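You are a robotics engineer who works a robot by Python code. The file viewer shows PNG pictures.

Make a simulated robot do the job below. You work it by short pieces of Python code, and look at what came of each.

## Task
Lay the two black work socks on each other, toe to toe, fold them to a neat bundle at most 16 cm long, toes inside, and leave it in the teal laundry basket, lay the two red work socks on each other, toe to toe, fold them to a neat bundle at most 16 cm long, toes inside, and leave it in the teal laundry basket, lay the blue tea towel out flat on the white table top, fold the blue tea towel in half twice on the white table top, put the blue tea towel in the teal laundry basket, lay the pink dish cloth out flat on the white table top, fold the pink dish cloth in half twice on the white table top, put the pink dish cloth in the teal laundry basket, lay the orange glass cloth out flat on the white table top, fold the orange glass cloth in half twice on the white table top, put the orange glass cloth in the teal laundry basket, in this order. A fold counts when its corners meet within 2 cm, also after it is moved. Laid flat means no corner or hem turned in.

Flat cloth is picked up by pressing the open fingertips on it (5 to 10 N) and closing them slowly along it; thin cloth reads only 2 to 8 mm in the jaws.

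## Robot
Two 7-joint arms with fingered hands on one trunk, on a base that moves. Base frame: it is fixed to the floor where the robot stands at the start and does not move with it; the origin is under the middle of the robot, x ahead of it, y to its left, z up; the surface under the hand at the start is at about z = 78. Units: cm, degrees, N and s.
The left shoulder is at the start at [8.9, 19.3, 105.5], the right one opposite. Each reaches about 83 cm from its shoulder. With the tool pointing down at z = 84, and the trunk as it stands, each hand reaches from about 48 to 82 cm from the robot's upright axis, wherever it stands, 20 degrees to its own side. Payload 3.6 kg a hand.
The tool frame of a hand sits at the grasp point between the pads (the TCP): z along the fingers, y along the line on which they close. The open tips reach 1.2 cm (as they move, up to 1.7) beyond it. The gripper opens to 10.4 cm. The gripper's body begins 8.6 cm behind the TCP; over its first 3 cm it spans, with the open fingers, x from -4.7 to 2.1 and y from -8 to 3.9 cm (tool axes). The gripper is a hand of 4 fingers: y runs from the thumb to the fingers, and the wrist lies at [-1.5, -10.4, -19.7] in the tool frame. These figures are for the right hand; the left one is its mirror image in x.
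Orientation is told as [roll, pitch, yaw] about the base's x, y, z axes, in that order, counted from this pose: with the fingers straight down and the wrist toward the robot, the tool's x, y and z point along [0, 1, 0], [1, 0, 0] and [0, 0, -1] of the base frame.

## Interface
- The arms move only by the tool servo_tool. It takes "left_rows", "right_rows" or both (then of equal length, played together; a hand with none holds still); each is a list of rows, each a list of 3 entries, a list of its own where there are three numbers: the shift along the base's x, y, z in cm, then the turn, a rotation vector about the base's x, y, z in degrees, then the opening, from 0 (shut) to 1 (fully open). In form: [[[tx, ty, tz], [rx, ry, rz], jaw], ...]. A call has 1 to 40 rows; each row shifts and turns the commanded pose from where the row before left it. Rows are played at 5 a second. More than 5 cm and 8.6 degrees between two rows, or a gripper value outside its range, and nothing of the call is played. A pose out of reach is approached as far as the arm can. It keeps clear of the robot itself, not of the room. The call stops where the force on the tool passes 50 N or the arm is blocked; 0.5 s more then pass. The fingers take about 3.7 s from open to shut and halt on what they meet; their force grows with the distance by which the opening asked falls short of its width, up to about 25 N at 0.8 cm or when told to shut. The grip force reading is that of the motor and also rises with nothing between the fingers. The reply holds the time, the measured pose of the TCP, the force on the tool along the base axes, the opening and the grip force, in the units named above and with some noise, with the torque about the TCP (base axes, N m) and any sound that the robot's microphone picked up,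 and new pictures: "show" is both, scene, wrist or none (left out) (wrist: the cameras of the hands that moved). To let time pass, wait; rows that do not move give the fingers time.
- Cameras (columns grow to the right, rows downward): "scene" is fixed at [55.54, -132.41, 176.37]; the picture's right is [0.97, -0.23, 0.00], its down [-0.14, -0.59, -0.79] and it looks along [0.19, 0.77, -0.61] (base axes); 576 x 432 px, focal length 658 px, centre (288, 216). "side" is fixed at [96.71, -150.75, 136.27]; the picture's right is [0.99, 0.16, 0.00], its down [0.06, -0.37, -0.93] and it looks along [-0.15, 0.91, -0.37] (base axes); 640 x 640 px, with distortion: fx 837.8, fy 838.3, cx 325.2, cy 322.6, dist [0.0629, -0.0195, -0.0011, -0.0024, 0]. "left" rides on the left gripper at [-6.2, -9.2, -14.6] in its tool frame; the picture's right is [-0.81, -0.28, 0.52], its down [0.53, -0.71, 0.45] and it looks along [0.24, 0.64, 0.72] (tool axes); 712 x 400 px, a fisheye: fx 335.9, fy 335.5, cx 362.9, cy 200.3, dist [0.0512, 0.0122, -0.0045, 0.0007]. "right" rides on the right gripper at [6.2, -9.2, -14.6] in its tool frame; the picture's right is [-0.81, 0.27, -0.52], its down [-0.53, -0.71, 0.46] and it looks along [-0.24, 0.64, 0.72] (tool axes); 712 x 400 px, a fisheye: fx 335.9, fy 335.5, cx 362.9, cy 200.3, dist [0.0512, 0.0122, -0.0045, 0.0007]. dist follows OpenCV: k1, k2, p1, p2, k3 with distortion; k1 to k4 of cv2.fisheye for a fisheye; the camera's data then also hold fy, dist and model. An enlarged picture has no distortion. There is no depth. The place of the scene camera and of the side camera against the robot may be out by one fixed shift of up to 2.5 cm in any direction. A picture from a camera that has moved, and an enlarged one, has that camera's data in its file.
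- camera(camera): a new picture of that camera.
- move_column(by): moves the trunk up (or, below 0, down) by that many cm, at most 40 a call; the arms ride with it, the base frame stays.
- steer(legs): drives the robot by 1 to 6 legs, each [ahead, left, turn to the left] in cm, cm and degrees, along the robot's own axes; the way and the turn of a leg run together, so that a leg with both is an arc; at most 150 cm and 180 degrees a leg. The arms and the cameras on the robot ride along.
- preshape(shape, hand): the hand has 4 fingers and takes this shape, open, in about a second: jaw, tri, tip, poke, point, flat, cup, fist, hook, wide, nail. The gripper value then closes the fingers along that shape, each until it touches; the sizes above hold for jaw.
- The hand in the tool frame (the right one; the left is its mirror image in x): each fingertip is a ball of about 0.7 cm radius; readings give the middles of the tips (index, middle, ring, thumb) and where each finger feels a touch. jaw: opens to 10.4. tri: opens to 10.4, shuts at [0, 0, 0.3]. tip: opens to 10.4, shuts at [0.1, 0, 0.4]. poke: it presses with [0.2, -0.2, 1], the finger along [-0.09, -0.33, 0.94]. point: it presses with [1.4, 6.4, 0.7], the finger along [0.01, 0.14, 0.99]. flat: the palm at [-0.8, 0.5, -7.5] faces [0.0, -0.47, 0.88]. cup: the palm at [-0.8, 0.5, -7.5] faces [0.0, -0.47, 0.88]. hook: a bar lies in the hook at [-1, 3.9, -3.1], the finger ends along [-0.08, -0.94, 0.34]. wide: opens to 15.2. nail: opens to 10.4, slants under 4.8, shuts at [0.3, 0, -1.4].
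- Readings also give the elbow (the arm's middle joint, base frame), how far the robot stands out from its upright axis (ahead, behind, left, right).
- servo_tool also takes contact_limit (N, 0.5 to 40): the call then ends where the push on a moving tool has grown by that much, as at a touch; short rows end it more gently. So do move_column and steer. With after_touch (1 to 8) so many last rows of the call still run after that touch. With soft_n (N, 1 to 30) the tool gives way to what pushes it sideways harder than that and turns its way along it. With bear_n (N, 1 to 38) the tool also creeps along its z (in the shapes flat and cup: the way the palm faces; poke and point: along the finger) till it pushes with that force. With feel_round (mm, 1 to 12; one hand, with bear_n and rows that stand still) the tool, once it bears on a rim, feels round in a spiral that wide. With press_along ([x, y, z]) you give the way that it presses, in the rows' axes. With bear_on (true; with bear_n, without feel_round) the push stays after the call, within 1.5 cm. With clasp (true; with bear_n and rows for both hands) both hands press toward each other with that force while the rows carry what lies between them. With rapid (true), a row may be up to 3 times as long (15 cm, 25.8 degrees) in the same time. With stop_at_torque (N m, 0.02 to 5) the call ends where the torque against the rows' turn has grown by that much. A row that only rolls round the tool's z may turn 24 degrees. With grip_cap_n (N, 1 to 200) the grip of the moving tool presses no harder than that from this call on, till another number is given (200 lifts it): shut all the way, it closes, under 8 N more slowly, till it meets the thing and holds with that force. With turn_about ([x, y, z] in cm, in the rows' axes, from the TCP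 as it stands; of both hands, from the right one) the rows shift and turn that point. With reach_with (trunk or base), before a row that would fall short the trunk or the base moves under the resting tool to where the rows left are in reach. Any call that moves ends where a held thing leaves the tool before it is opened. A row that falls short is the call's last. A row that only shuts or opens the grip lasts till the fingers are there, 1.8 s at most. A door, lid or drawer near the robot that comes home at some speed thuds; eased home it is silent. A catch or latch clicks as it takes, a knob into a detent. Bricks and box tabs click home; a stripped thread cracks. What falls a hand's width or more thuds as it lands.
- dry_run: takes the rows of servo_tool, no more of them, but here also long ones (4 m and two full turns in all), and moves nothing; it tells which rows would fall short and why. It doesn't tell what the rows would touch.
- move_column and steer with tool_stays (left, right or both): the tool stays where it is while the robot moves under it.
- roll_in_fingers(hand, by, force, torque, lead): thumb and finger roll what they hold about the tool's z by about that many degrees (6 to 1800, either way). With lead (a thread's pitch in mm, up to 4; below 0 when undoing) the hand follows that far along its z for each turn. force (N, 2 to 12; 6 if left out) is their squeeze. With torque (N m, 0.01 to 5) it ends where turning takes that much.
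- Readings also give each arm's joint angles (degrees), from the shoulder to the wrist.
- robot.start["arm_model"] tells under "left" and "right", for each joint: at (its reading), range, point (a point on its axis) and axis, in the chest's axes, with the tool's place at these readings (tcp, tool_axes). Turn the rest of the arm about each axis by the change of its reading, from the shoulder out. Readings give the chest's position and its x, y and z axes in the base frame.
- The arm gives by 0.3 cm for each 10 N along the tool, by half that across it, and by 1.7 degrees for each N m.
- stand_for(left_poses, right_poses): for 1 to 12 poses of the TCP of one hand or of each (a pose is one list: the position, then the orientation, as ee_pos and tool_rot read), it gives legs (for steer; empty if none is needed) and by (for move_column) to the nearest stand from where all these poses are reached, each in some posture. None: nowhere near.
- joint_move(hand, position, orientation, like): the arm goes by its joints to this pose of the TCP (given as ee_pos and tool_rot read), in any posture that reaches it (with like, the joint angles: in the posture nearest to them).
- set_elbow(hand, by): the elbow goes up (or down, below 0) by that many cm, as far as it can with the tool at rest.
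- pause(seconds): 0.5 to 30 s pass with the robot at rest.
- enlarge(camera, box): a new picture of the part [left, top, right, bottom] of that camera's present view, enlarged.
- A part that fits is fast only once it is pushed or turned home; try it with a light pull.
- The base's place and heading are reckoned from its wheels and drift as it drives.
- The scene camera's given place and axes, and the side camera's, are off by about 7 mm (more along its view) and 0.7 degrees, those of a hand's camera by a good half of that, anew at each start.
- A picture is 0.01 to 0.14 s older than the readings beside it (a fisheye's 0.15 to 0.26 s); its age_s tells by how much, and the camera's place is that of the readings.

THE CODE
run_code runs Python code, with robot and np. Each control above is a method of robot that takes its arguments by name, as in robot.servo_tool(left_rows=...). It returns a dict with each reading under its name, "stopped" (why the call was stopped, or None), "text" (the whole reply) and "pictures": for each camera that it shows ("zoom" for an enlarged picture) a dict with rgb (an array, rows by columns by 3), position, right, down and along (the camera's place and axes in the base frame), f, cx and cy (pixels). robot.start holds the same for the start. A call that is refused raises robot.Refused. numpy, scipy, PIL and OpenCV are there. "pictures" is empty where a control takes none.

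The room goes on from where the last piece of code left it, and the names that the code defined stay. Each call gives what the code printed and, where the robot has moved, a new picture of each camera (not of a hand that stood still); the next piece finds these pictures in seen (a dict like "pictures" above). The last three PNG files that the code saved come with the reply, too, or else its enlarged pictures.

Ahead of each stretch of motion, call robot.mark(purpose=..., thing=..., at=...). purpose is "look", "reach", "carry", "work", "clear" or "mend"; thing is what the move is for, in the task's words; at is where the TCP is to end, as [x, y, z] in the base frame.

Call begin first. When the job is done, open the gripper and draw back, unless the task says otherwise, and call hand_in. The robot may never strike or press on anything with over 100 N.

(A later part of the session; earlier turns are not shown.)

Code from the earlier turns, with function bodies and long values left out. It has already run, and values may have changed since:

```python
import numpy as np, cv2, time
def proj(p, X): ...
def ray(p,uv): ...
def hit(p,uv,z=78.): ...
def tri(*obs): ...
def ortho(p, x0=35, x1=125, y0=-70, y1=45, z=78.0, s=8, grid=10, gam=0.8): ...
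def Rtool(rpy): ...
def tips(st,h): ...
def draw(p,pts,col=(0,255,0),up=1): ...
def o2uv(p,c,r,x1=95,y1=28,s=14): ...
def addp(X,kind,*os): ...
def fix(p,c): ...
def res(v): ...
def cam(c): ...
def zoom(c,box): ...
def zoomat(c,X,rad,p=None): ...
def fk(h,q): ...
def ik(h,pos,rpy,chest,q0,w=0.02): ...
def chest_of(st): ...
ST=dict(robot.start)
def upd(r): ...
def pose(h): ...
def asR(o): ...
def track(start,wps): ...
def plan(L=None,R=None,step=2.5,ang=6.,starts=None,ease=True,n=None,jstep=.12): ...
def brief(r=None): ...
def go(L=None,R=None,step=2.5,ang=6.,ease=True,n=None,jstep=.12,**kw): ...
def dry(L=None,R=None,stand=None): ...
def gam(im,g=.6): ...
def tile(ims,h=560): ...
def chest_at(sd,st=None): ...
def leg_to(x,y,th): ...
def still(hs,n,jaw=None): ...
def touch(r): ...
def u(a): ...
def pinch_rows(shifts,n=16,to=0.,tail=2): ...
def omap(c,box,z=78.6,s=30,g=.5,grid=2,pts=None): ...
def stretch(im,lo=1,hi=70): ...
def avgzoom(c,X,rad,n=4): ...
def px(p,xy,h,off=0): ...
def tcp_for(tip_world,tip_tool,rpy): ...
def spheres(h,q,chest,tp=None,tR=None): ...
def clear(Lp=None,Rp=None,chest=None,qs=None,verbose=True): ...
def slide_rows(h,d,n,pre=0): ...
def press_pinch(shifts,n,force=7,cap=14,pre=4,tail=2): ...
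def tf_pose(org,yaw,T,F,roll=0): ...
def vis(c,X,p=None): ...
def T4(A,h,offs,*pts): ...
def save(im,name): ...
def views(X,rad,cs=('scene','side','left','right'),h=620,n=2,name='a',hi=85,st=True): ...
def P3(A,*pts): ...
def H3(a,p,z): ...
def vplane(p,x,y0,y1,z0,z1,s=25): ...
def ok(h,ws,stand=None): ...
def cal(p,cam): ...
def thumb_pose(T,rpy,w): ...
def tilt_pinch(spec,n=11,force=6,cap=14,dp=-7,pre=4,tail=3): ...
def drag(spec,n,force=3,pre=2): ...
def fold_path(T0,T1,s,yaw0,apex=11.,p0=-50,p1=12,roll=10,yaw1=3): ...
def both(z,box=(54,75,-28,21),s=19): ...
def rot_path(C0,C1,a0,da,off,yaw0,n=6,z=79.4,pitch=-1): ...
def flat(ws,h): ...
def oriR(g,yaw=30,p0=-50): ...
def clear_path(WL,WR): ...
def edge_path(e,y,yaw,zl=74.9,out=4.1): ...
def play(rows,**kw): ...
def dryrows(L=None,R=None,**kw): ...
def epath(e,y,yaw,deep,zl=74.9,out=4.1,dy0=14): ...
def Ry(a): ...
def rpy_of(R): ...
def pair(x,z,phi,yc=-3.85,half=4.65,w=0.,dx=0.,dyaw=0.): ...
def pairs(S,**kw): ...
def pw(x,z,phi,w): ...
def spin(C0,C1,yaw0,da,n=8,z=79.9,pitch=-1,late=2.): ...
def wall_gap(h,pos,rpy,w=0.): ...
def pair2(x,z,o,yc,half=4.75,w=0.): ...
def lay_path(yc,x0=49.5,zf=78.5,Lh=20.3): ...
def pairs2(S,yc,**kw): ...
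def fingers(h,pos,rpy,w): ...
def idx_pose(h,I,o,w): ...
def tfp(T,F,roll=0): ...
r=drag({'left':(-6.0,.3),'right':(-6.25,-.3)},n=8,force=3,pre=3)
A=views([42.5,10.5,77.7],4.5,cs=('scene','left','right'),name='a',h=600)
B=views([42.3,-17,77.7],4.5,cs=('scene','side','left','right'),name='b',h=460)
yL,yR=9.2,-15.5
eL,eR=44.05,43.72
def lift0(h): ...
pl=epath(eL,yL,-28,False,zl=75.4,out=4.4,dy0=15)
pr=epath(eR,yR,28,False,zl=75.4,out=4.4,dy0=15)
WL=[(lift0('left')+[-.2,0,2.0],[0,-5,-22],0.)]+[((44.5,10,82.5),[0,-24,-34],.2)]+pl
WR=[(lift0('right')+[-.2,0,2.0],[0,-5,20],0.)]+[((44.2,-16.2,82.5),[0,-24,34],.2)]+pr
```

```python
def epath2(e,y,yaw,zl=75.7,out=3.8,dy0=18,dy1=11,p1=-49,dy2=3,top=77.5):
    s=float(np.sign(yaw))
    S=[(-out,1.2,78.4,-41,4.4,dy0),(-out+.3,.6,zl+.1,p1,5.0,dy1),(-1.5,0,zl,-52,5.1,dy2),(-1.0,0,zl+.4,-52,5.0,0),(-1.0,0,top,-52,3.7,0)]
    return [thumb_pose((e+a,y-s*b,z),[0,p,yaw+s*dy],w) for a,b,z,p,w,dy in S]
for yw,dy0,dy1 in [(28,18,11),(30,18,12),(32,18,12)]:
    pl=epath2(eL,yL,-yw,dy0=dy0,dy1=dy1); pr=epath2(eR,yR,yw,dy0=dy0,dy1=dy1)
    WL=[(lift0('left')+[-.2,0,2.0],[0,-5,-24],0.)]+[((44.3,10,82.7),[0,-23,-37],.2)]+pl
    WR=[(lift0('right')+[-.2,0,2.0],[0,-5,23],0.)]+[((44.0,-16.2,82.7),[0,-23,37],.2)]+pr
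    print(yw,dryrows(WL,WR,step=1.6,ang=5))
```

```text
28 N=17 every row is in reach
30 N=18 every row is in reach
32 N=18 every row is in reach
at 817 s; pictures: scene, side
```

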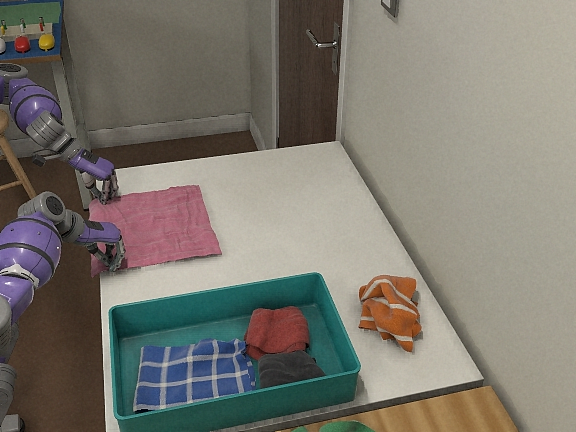

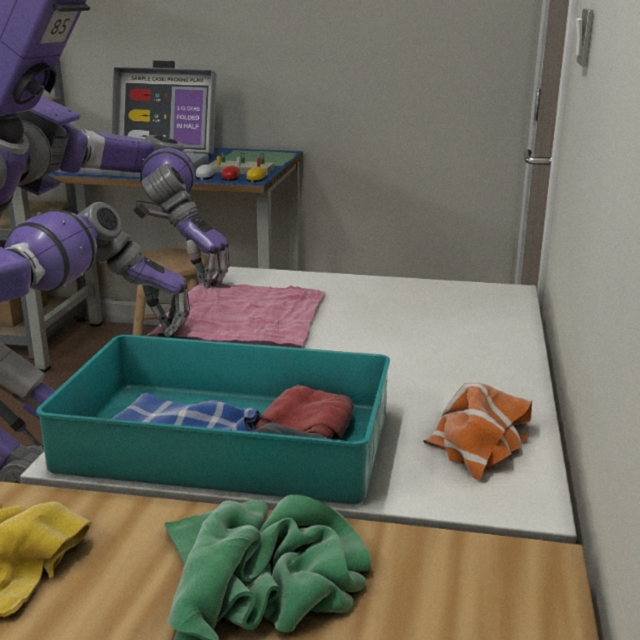

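```python
pl=epath2(eL,yL,-28); pr=epath2(eR,yR,28)
robot.mark(purpose='reach',thing='pink dish cloth',at=[44.3,8.6,79.7])
WL=[(lift0('left')+[-.2,0,2.0],[0,-5,-24],0.)]+[((44.3,10,82.7),[0,-23,-37],.2)]+pl[:1]
WR=[(lift0('right')+[-.2,0,2.0],[0,-5,23],0.)]+[((44.0,-16.2,82.7),[0,-23,37],.2)]+pr[:1]
r=go(WL,WR,step=1.6,ang=5)
A=views([42.5,9.5,77.7],5,cs=('scene','left','right'),name='a',h=560)
B=views([42.3,-16,77.7],5,cs=('scene','left','right'),name='b',h=560)
```

```text
t=820.7 stopped=None
 L pos[41.66, 8.97, 80.36] rot[0.1, -40.8, -46.6] F[0.1, 0.0, -0.2] w=4.32 gf=0.1 elbow[12.9, 46.6, 100.1]
 R pos[41.32, -15.28, 80.34] rot[0.0, -40.8, 46.1] F[-1.1, -1.5, 1.3] w=4.0 gf=0.0 elbow[12.5, -53.2, 99.4]
at 821 s; pictures: scene, right, left, side, a.png, b.png
```

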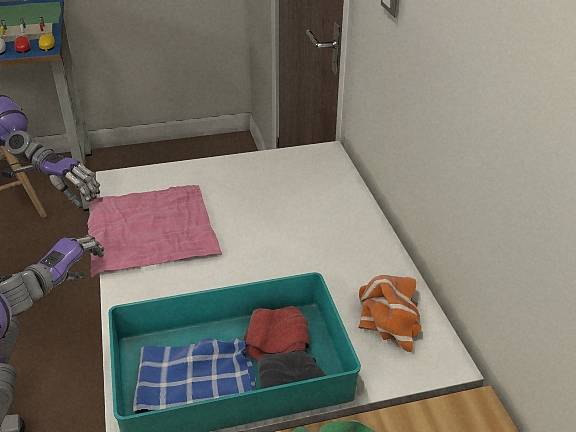

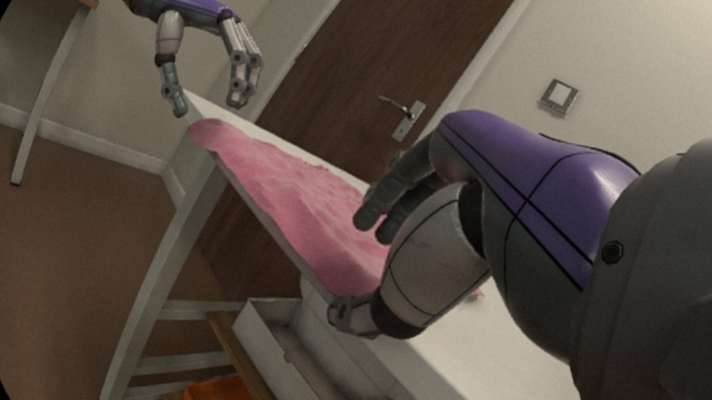

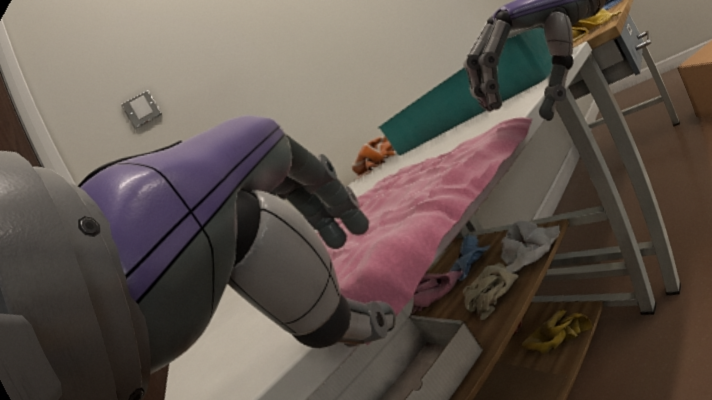

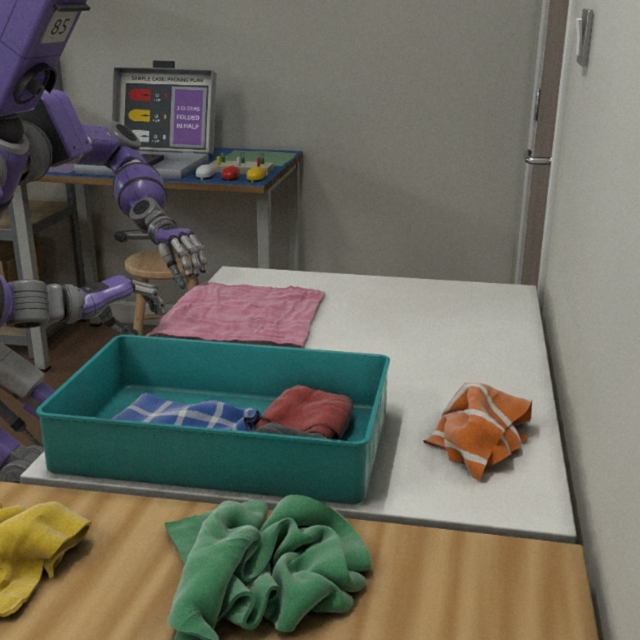

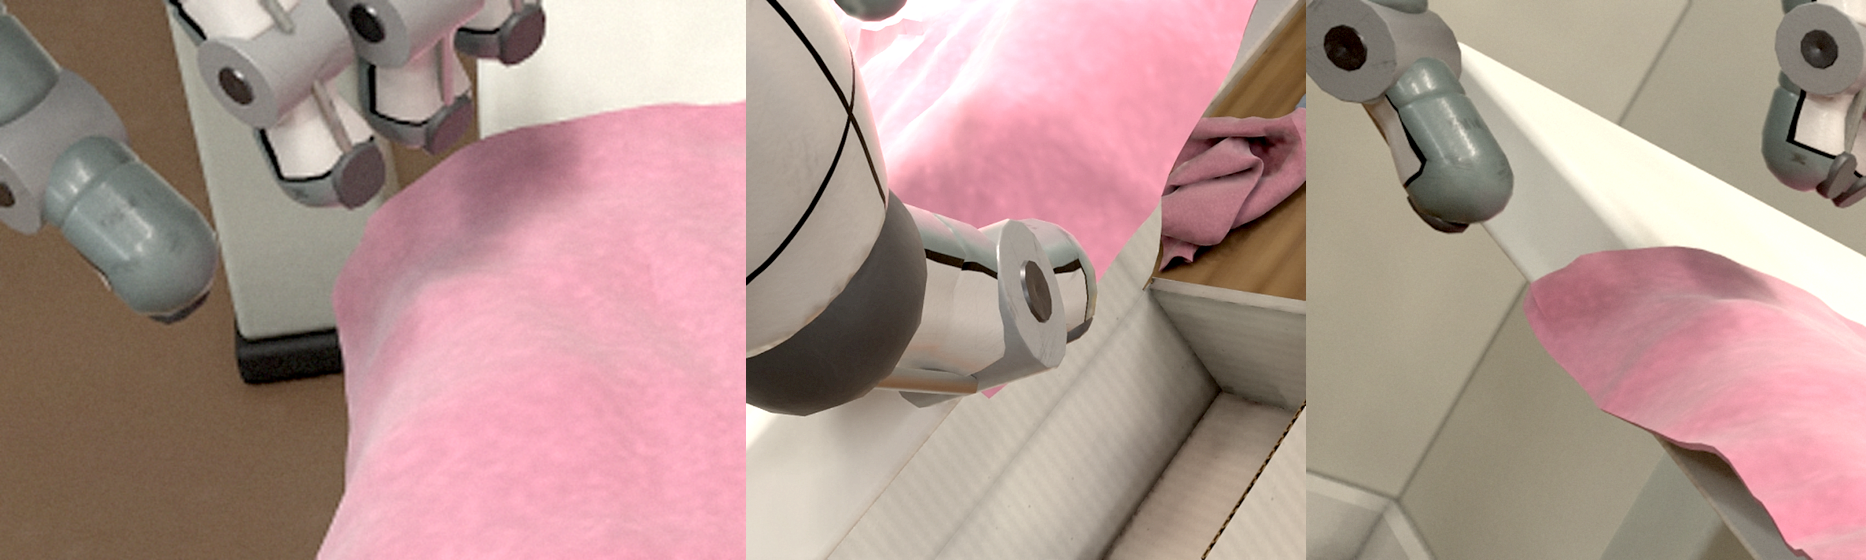

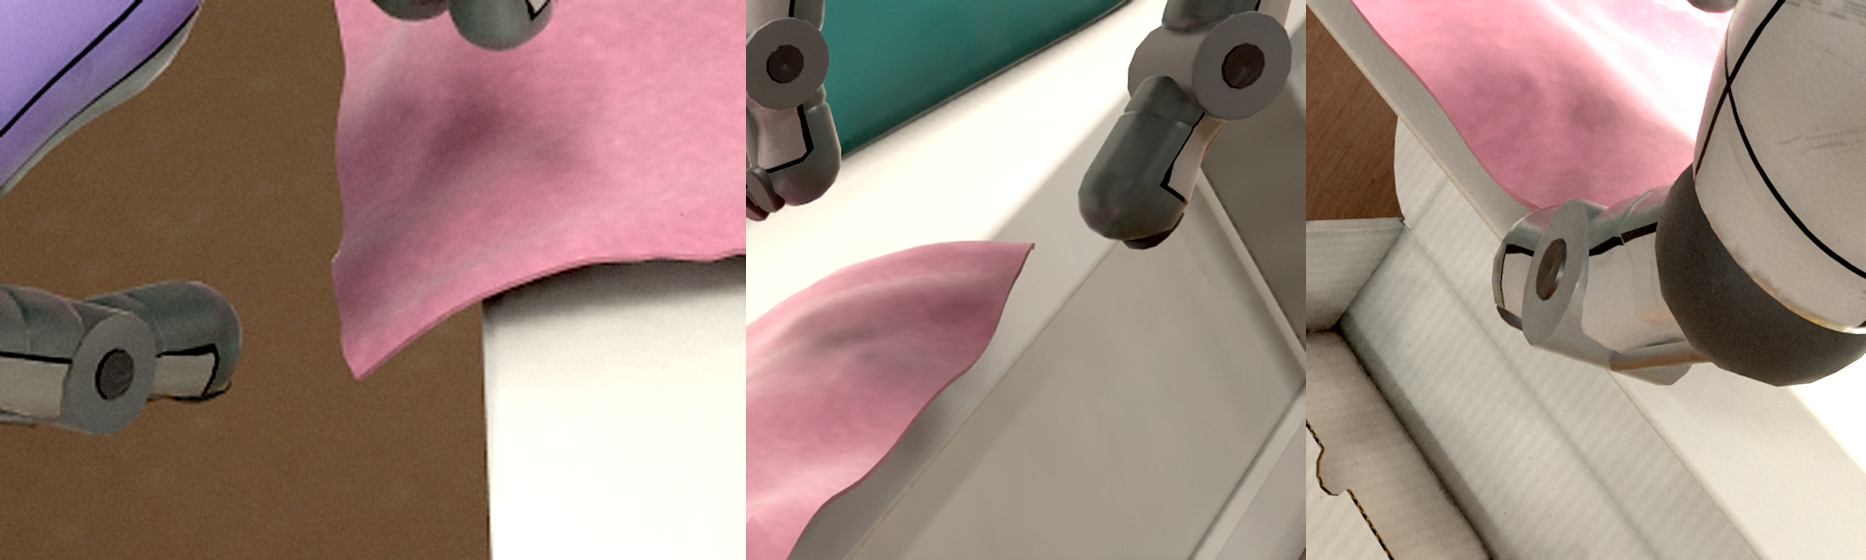

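```python
pl=epath2(eL,yL,-28,zl=75.15); pr=epath2(eR,yR,28,zl=75.3)
t=dryrows(pl[1:],pr[1:],step=1.2,ang=5); print(t)
if 'every' in t:
    r=go(pl[1:],pr[1:],step=1.2,ang=5); touch(r)
    A=views([42.8,9.5,77.9],4.5,cs=('scene','left','right'),name='a',h=560)
    B=views([42.5,-16,77.9],4.5,cs=('scene','left','right'),name='b',h=560)
```

```text
N=8 every row is in reach
t=822.8 stopped=None
 L pos[44.19, 8.49, 79.67] rot[-0.4, -52.1, -27.5] F[0.1, 0.0, -0.4] w=3.8 gf=0.1 elbow[13.7, 44.6, 93.6]
 R pos[43.89, -14.86, 79.76] rot[0.2, -52.2, 27.6] F[-3.0, -1.8, 1.9] w=3.64 gf=0.0 elbow[12.4, -50.9, 92.4]
   left_fingertips: [[-0.59, 2.53, 0.4], [1.11, 2.66, 0.37], [2.79, 2.46, 0.04], [0.01, -2.33, 0.28]]
   right_fingertips: [[0.58, 2.32, 0.36], [-1.09, 2.6, 0.38], [-2.82, 2.27, 0.09], [0.08, -2.33, 0.19]]
at 823 s; pictures: scene, right, left, side, a.png, b.png
```

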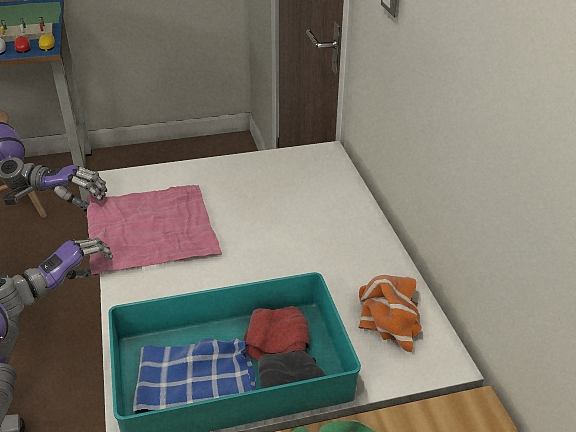

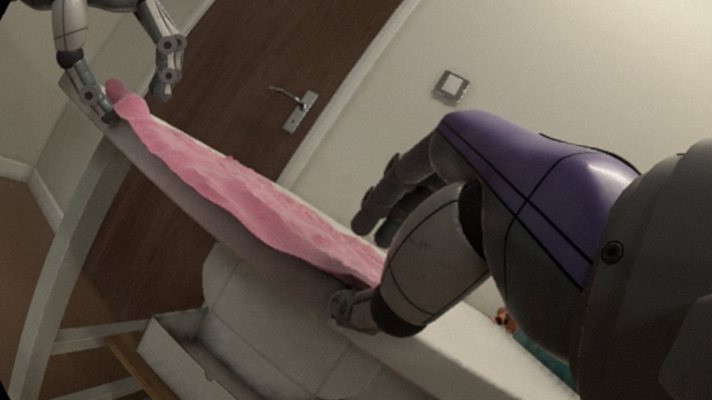

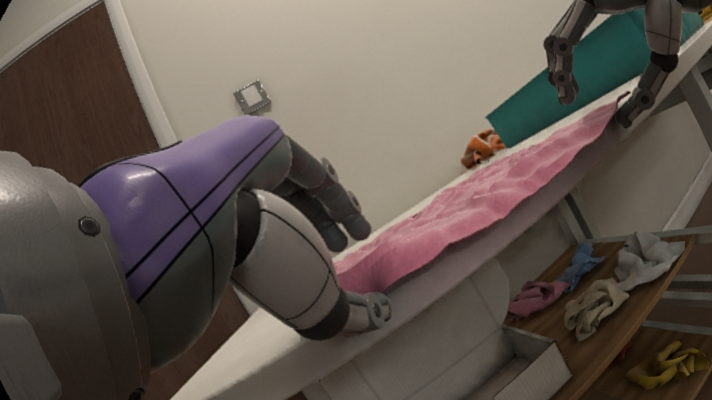

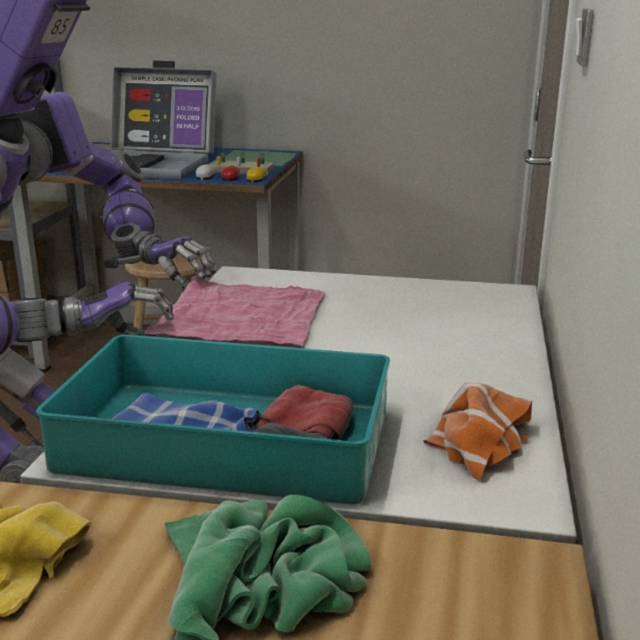

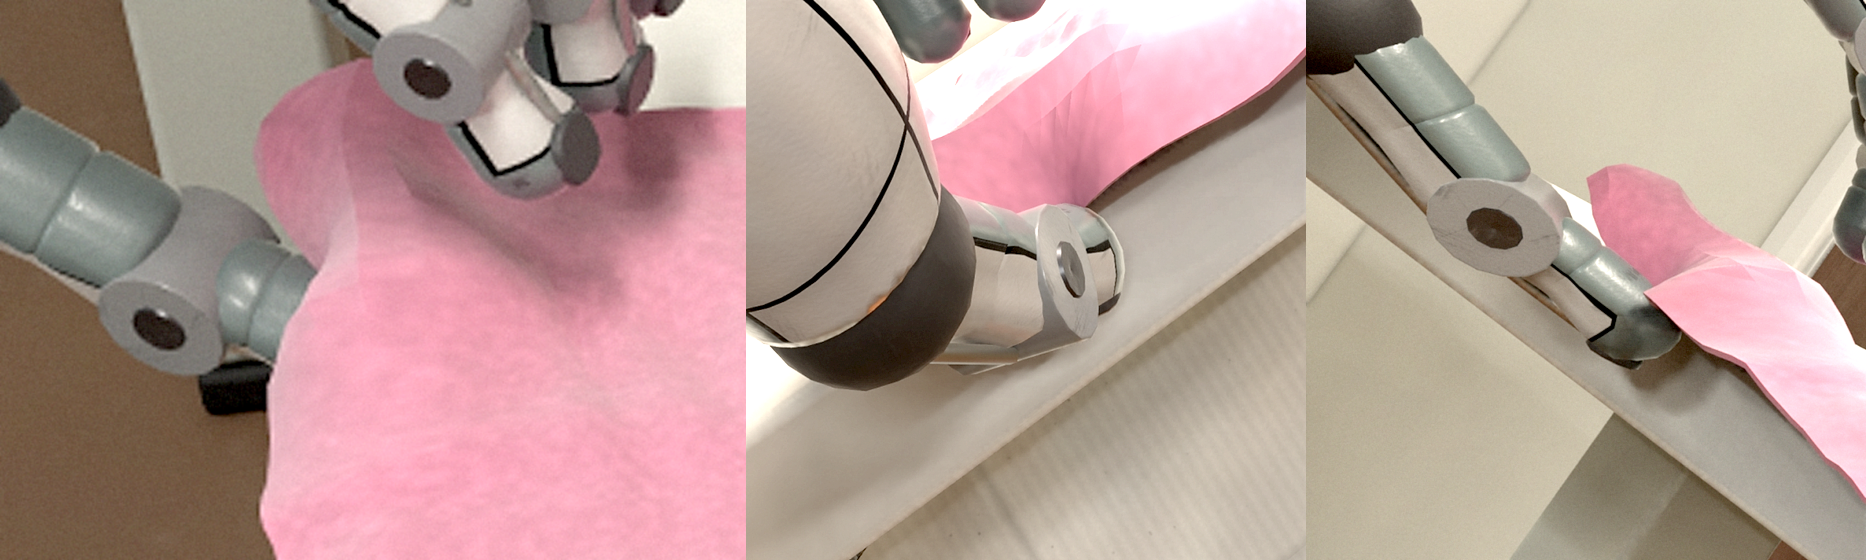

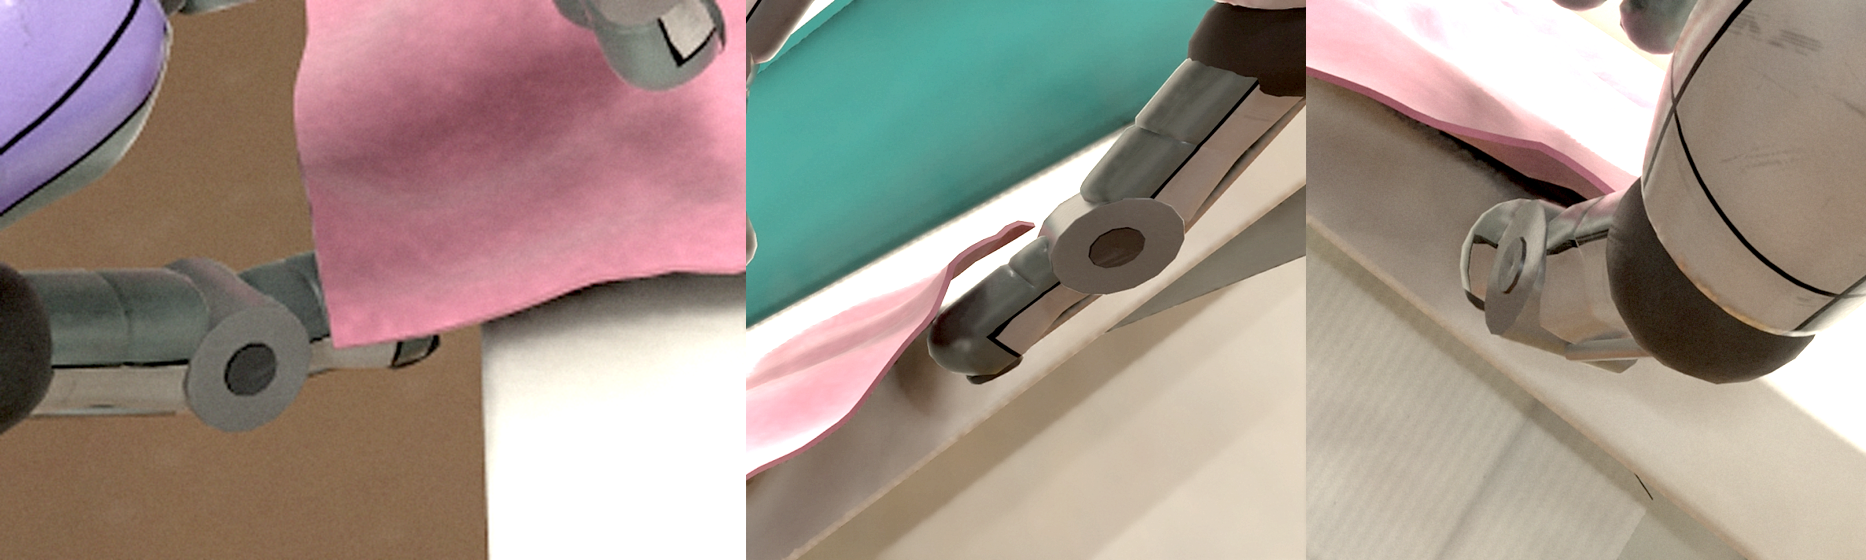

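```python
A=views([43.0,9.2,78.0],2.6,cs=('scene','side','right'),name='a',h=600,n=4,st=False)
B=views([43.0,9.2,78.0],3.2,cs=('left','right'),name='b',h=800,n=4,st=False)
```

```text
at 823 s; pictures: a.png, b.png
```

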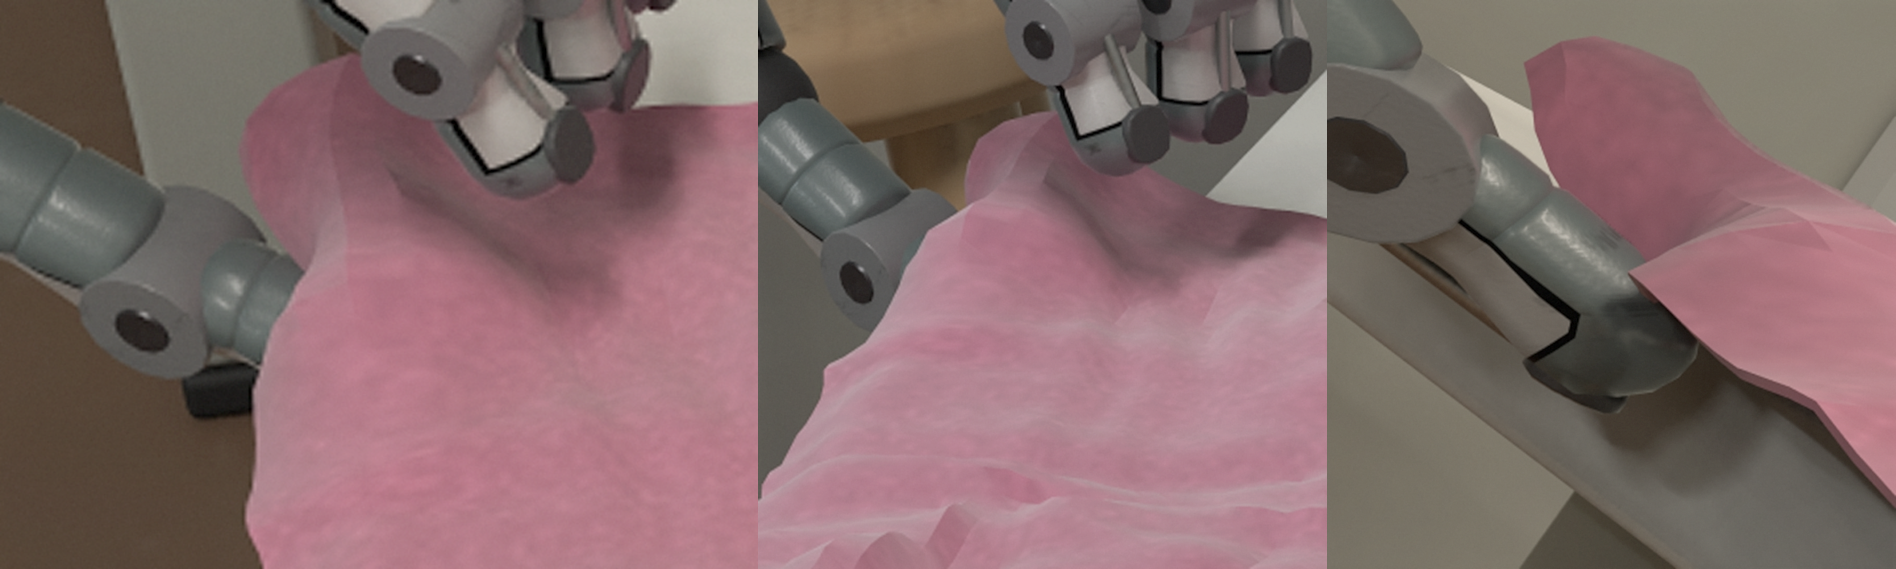

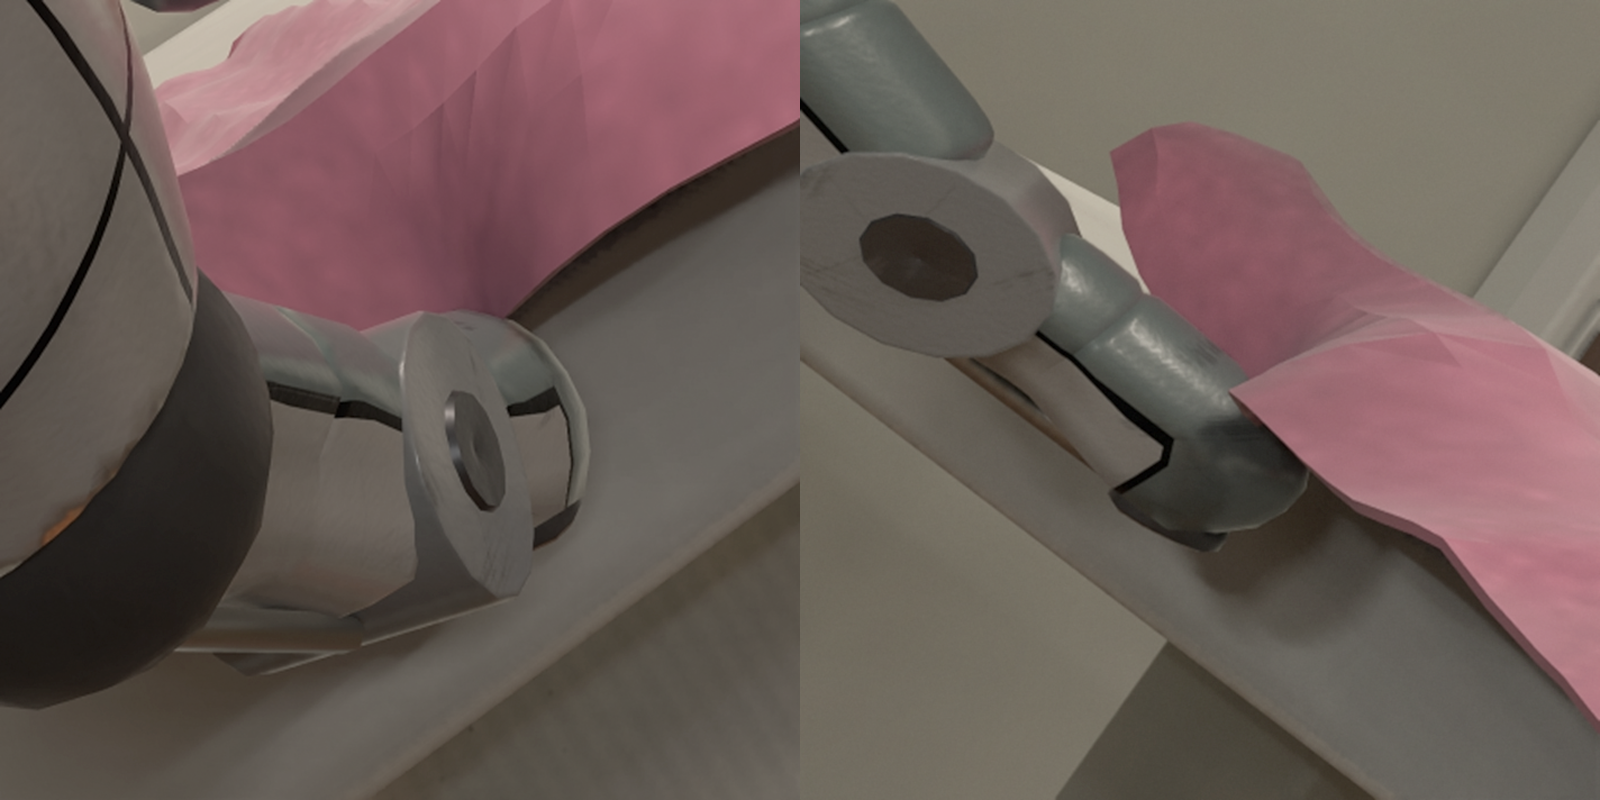

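```python
robot.mark(purpose='mend',thing='pink dish cloth',at=[43.0,8.6,80.7])
W=[thumb_pose((42.3,9.2,77.8),[0,-52,-29],3.7),thumb_pose((41.85,9.2,78.7),[0,-52,-30],3.7)]
t=dryrows(W,None,step=.6); print(t)
r=go(W,None,step=.6)
A=views([42.6,9.2,78.5],3.2,cs=('scene','side','right'),name='a',h=600,n=3,st=False)
B=views([42.6,9.2,78.5],3.2,cs=('left','right'),name='b',h=700,n=3,st=False)
```

```text
N=5 every row is in reach
t=824.4 stopped=None
 L pos[43.01, 8.52, 80.98] rot[0.4, -52.0, -30.1] F[0.1, -0.1, -0.4] w=3.74 gf=0.0 elbow[13.3, 45.3, 95.2]
 R pos[43.92, -14.83, 79.74] rot[0.2, -52.2, 27.7] F[-2.8, -2.0, 2.3] w=3.76 gf=0.1 elbow[12.4, -50.9, 92.4]
at 824 s; pictures: scene, left, side, a.png, b.png
```

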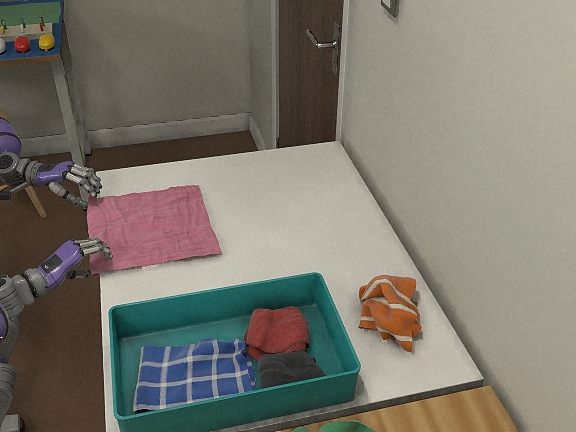

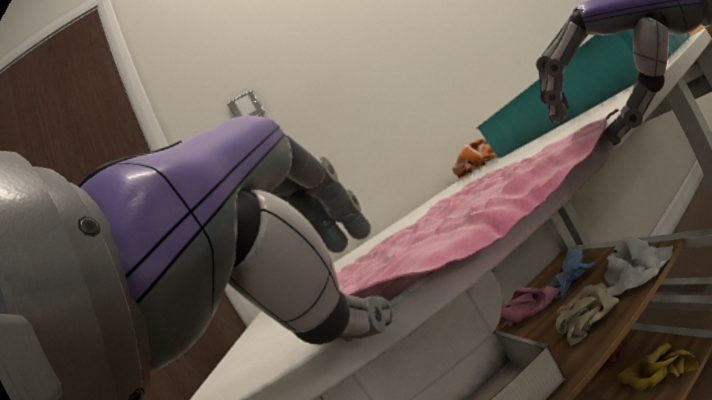

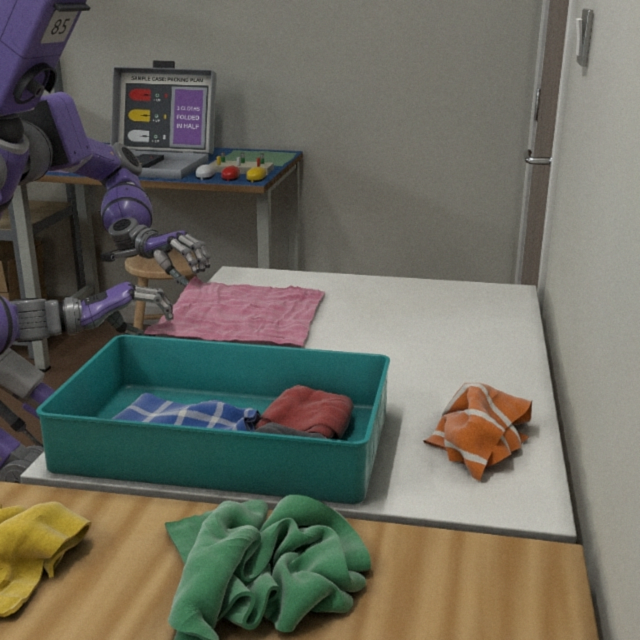

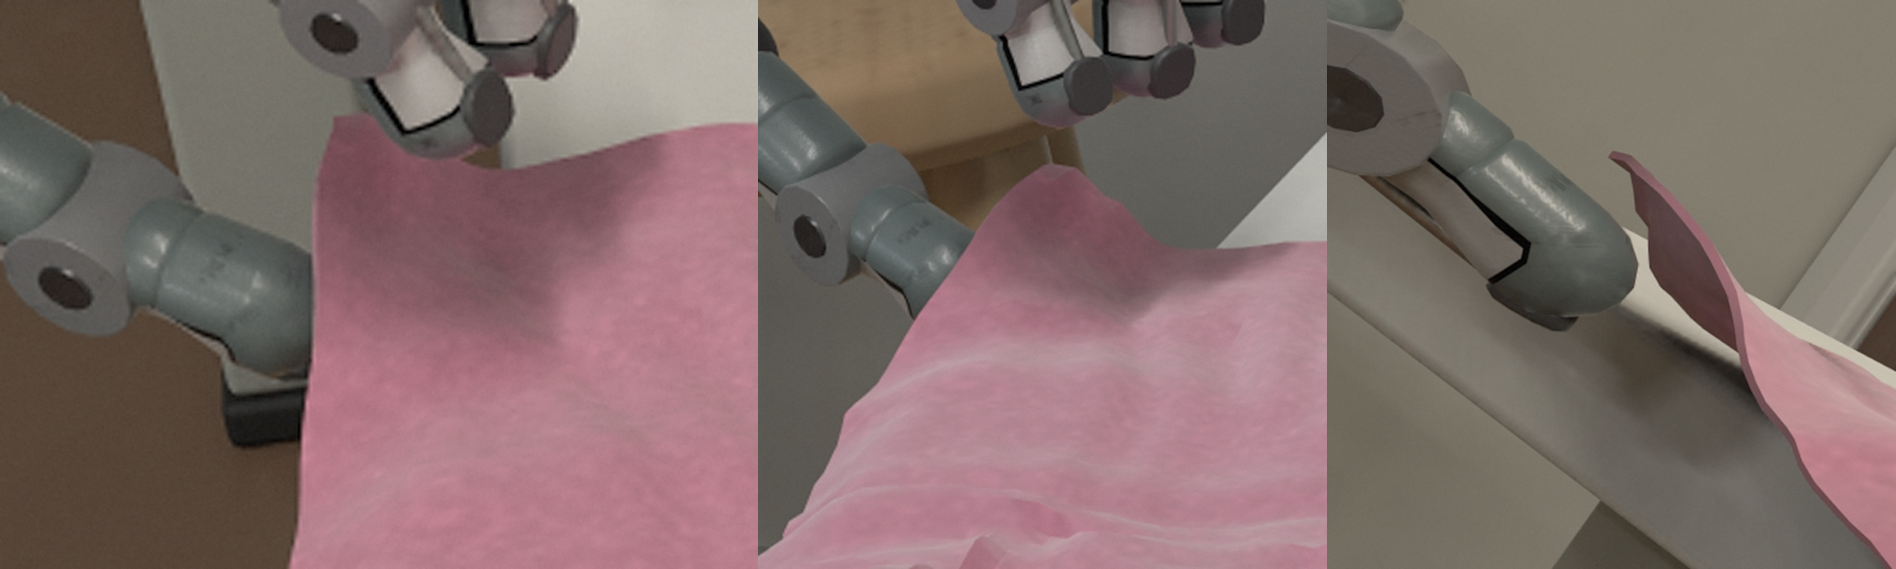

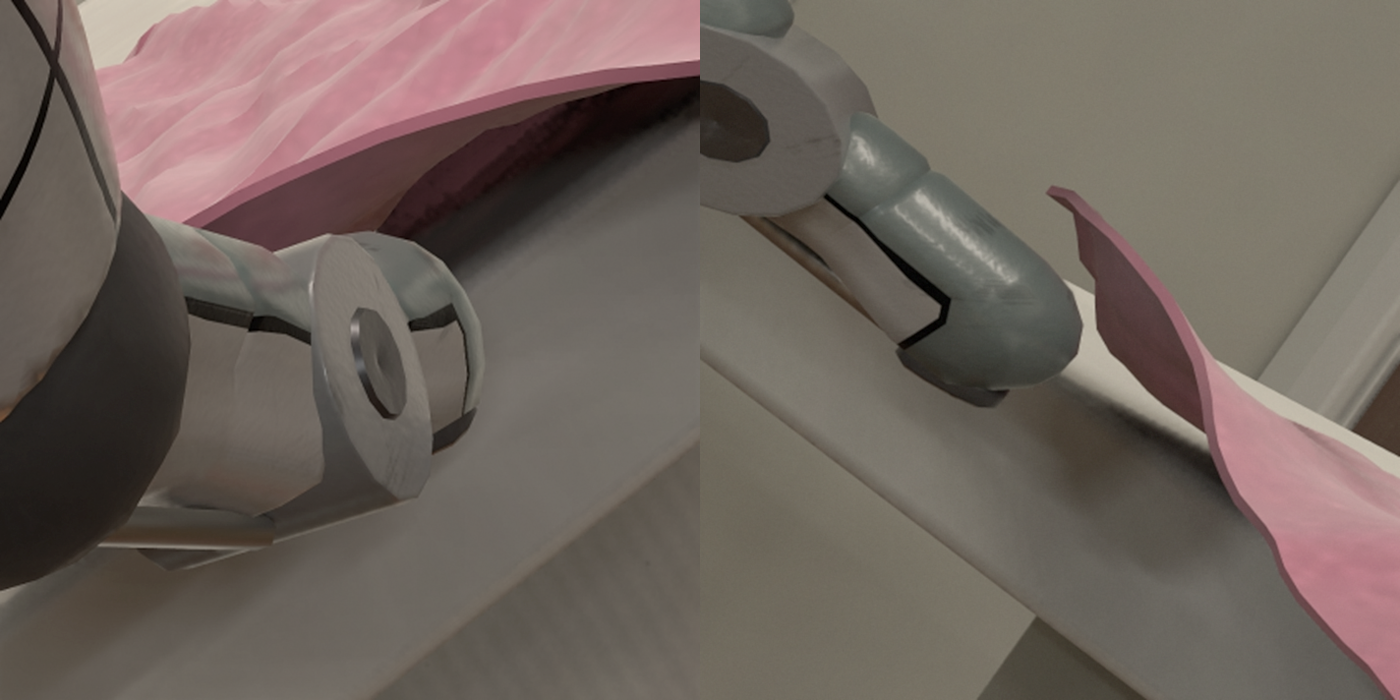

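```python
robot.mark(purpose='reach',thing='pink dish cloth',at=[43.5,9.0,79.3])
WL=[thumb_pose((42.5,9.2,78.3),[0,-52,-29],3.5),thumb_pose((43.15,9.2,78.4),[0,-52,-28],3.0)]
WR=[thumb_pose((42.75,-15.5,77.9),[0,-52,28],3.5),thumb_pose((42.8,-15.5,78.3),[0,-52,28],3.0)]
r=go(WL,WR,step=.6)
A=views([42.9,9.2,78.8],3.2,cs=('scene','left','right'),name='a',h=560,n=2,st=False)
B=views([42.6,-15.5,78.8],3.2,cs=('scene','left','right'),name='b',h=560,n=2,st=False)
```

```text
t=825.7 stopped=None
 L pos[44.18, 8.65, 80.37] rot[-0.3, -52.1, -28.0] F[0.1, 0.0, -0.3] w=3.01 gf=0.1 elbow[13.6, 44.8, 94.1]
 R pos[43.88, -14.94, 80.29] rot[0.2, -52.2, 27.7] F[-2.8, -1.7, 1.9] w=3.02 gf=0.0 elbow[12.4, -51.1, 92.8]
at 826 s; pictures: scene, right, left, side, a.png, b.png
```

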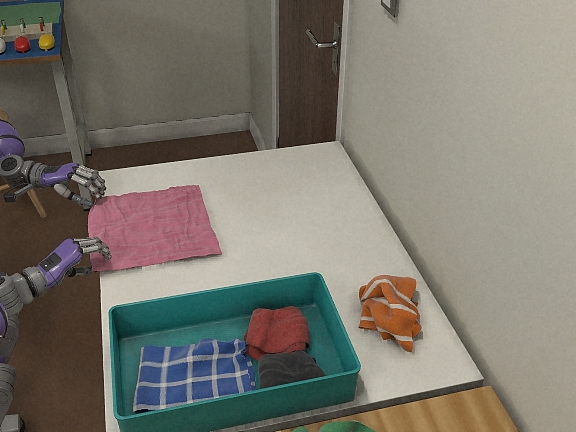

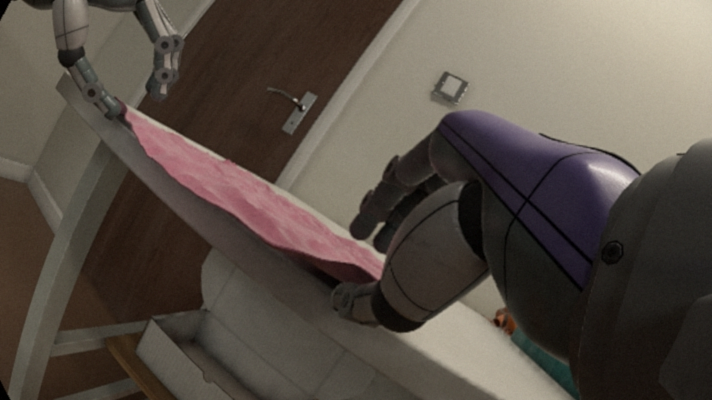

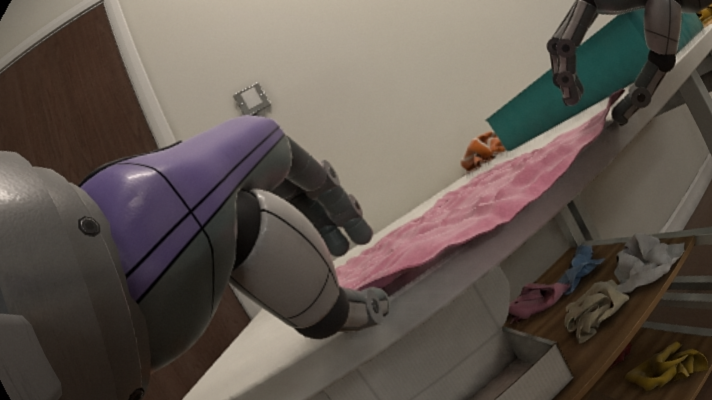

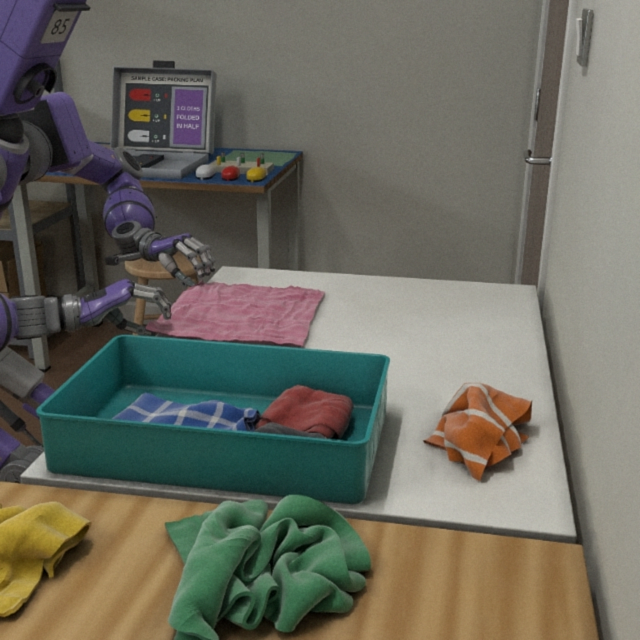

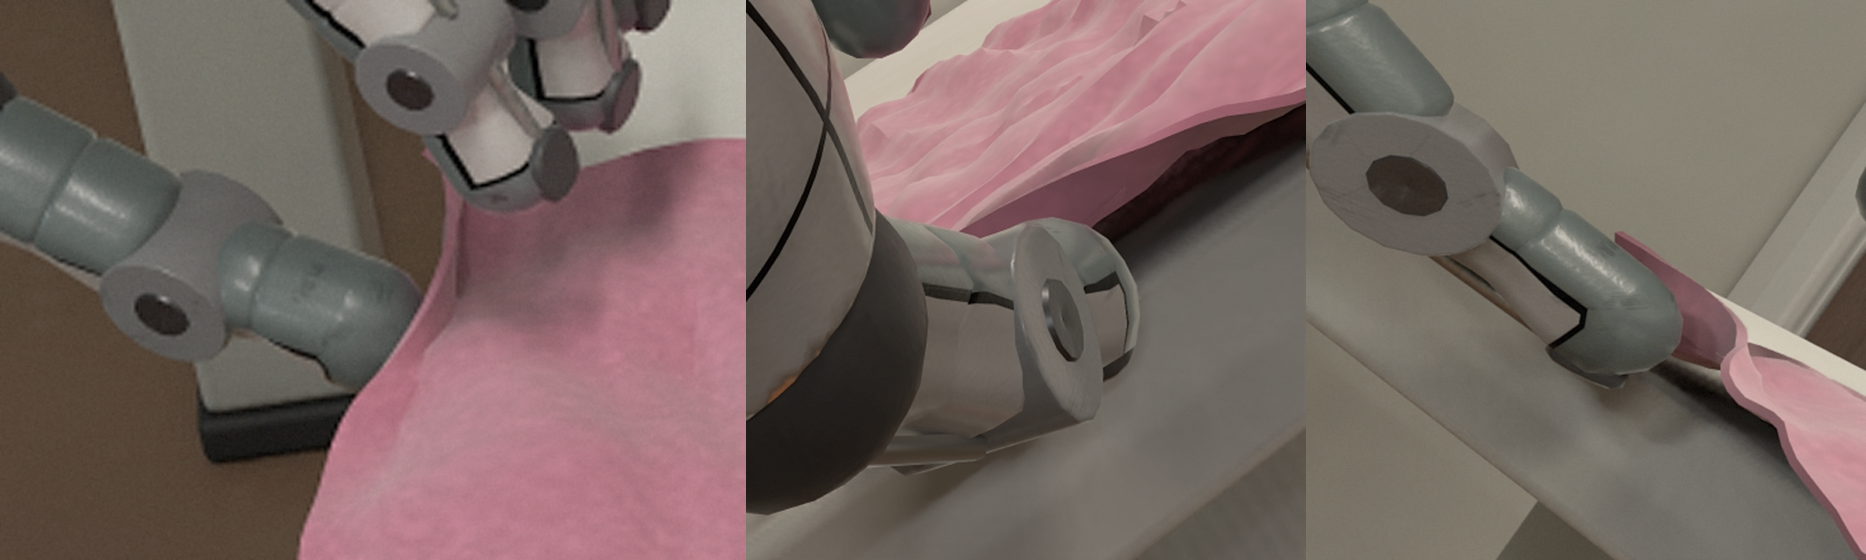

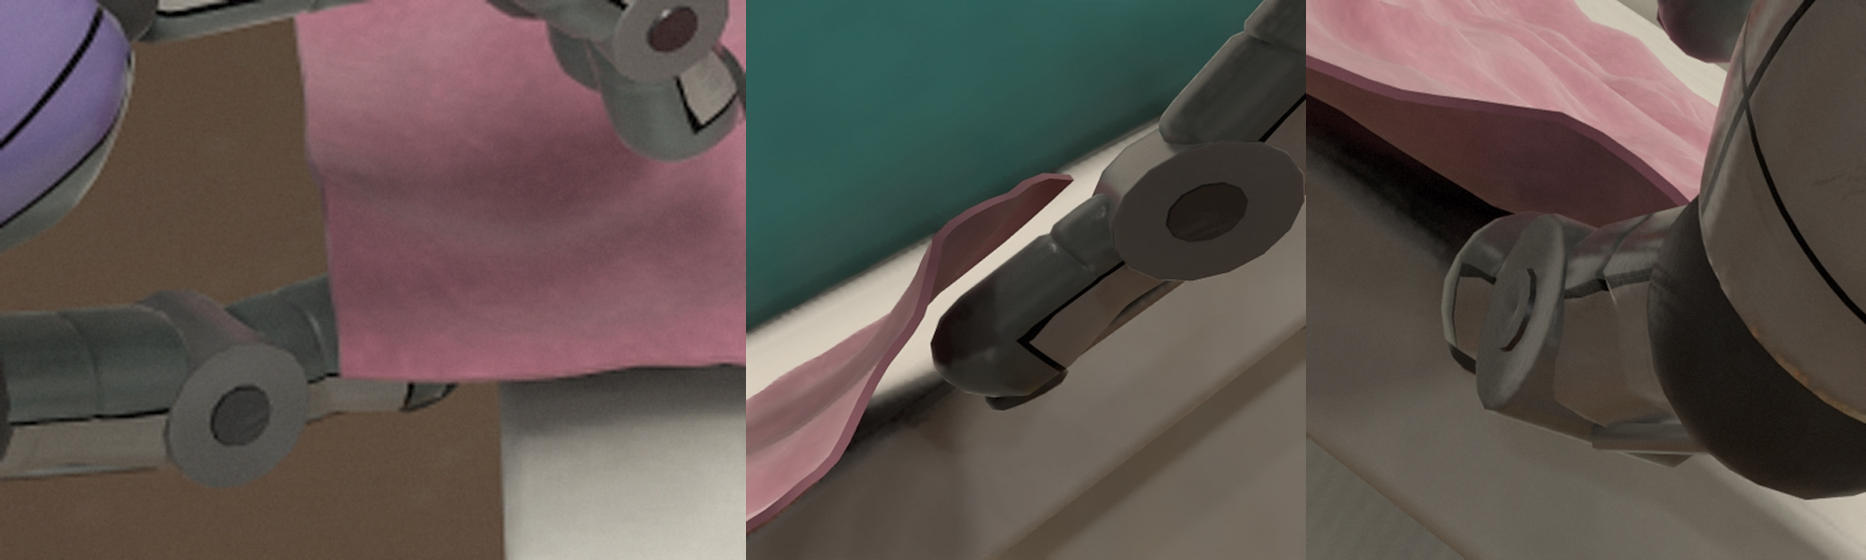

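```python
robot.mark(purpose='mend',thing='pink dish cloth',at=[45,8.3,77.5])
org=(43.1,9.2); yaw=-24
W=[thumb_pose((42.6,9.2,77.6),[0,-52,-28],4.0),thumb_pose((42.7,9.2,75.8),[0,-49,-27],5.7),tf_pose(org,yaw,(0,74.8),(5.3,80.2))]
for w in W: print(np.round(w[0],1),np.round(w[1],1),round(w[2],2),fingers('left',w[0],w[1],w[2]*10.45)[:4].tolist())
t=dryrows(W,None,step=1.0); print(t)
if 'every' in t:
    r=go(W,None,step=1.0)
    A=views([43.5,9.2,78.5],3.8,cs=('scene','left','right'),name='a',h=560,n=2,st=False)
    save(omap('scene',(36,78,-25,20),z=78.3,s=20,g=.8,grid=5),'b')
```

```text
[43.9  8.5 79.9] [  0 -52 -28] 0.38 [[45.4, 7.1, 81.8], [46.2, 8.6, 81.8], [46.7, 10.1, 82.1], [42.6, 9.2, 77.5]]
[44.6  8.2 78.7] [  0 -49 -27] 0.55 [[46.7, 6.5, 81.1], [47.5, 8.0, 81.1], [48.0, 9.6, 81.5], [42.7, 9.2, 75.7]]
[45.3  8.2 77.7] [  0.  -46.1 -24. ] 0.59 [[47.7, 6.5, 80.2], [48.4, 8.0, 80.2], [48.9, 9.6, 80.6], [43.0, 9.2, 74.7]]
N=5 every row is in reach
t=827.4 stopped=None
 L pos[45.33, 8.23, 77.67] rot[0.0, -45.8, -24.0] F[0.0, 0.1, -0.2] w=5.9 gf=0.0 elbow[14.8, 43.6, 91.9]
 R pos[43.87, -14.92, 80.28] rot[0.2, -52.2, 27.7] F[-2.7, -1.6, 2.0] w=3.06 gf=0.0 elbow[12.4, -51.1, 92.7]
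at 827 s; pictures: scene, left, side, a.png, b.png
```

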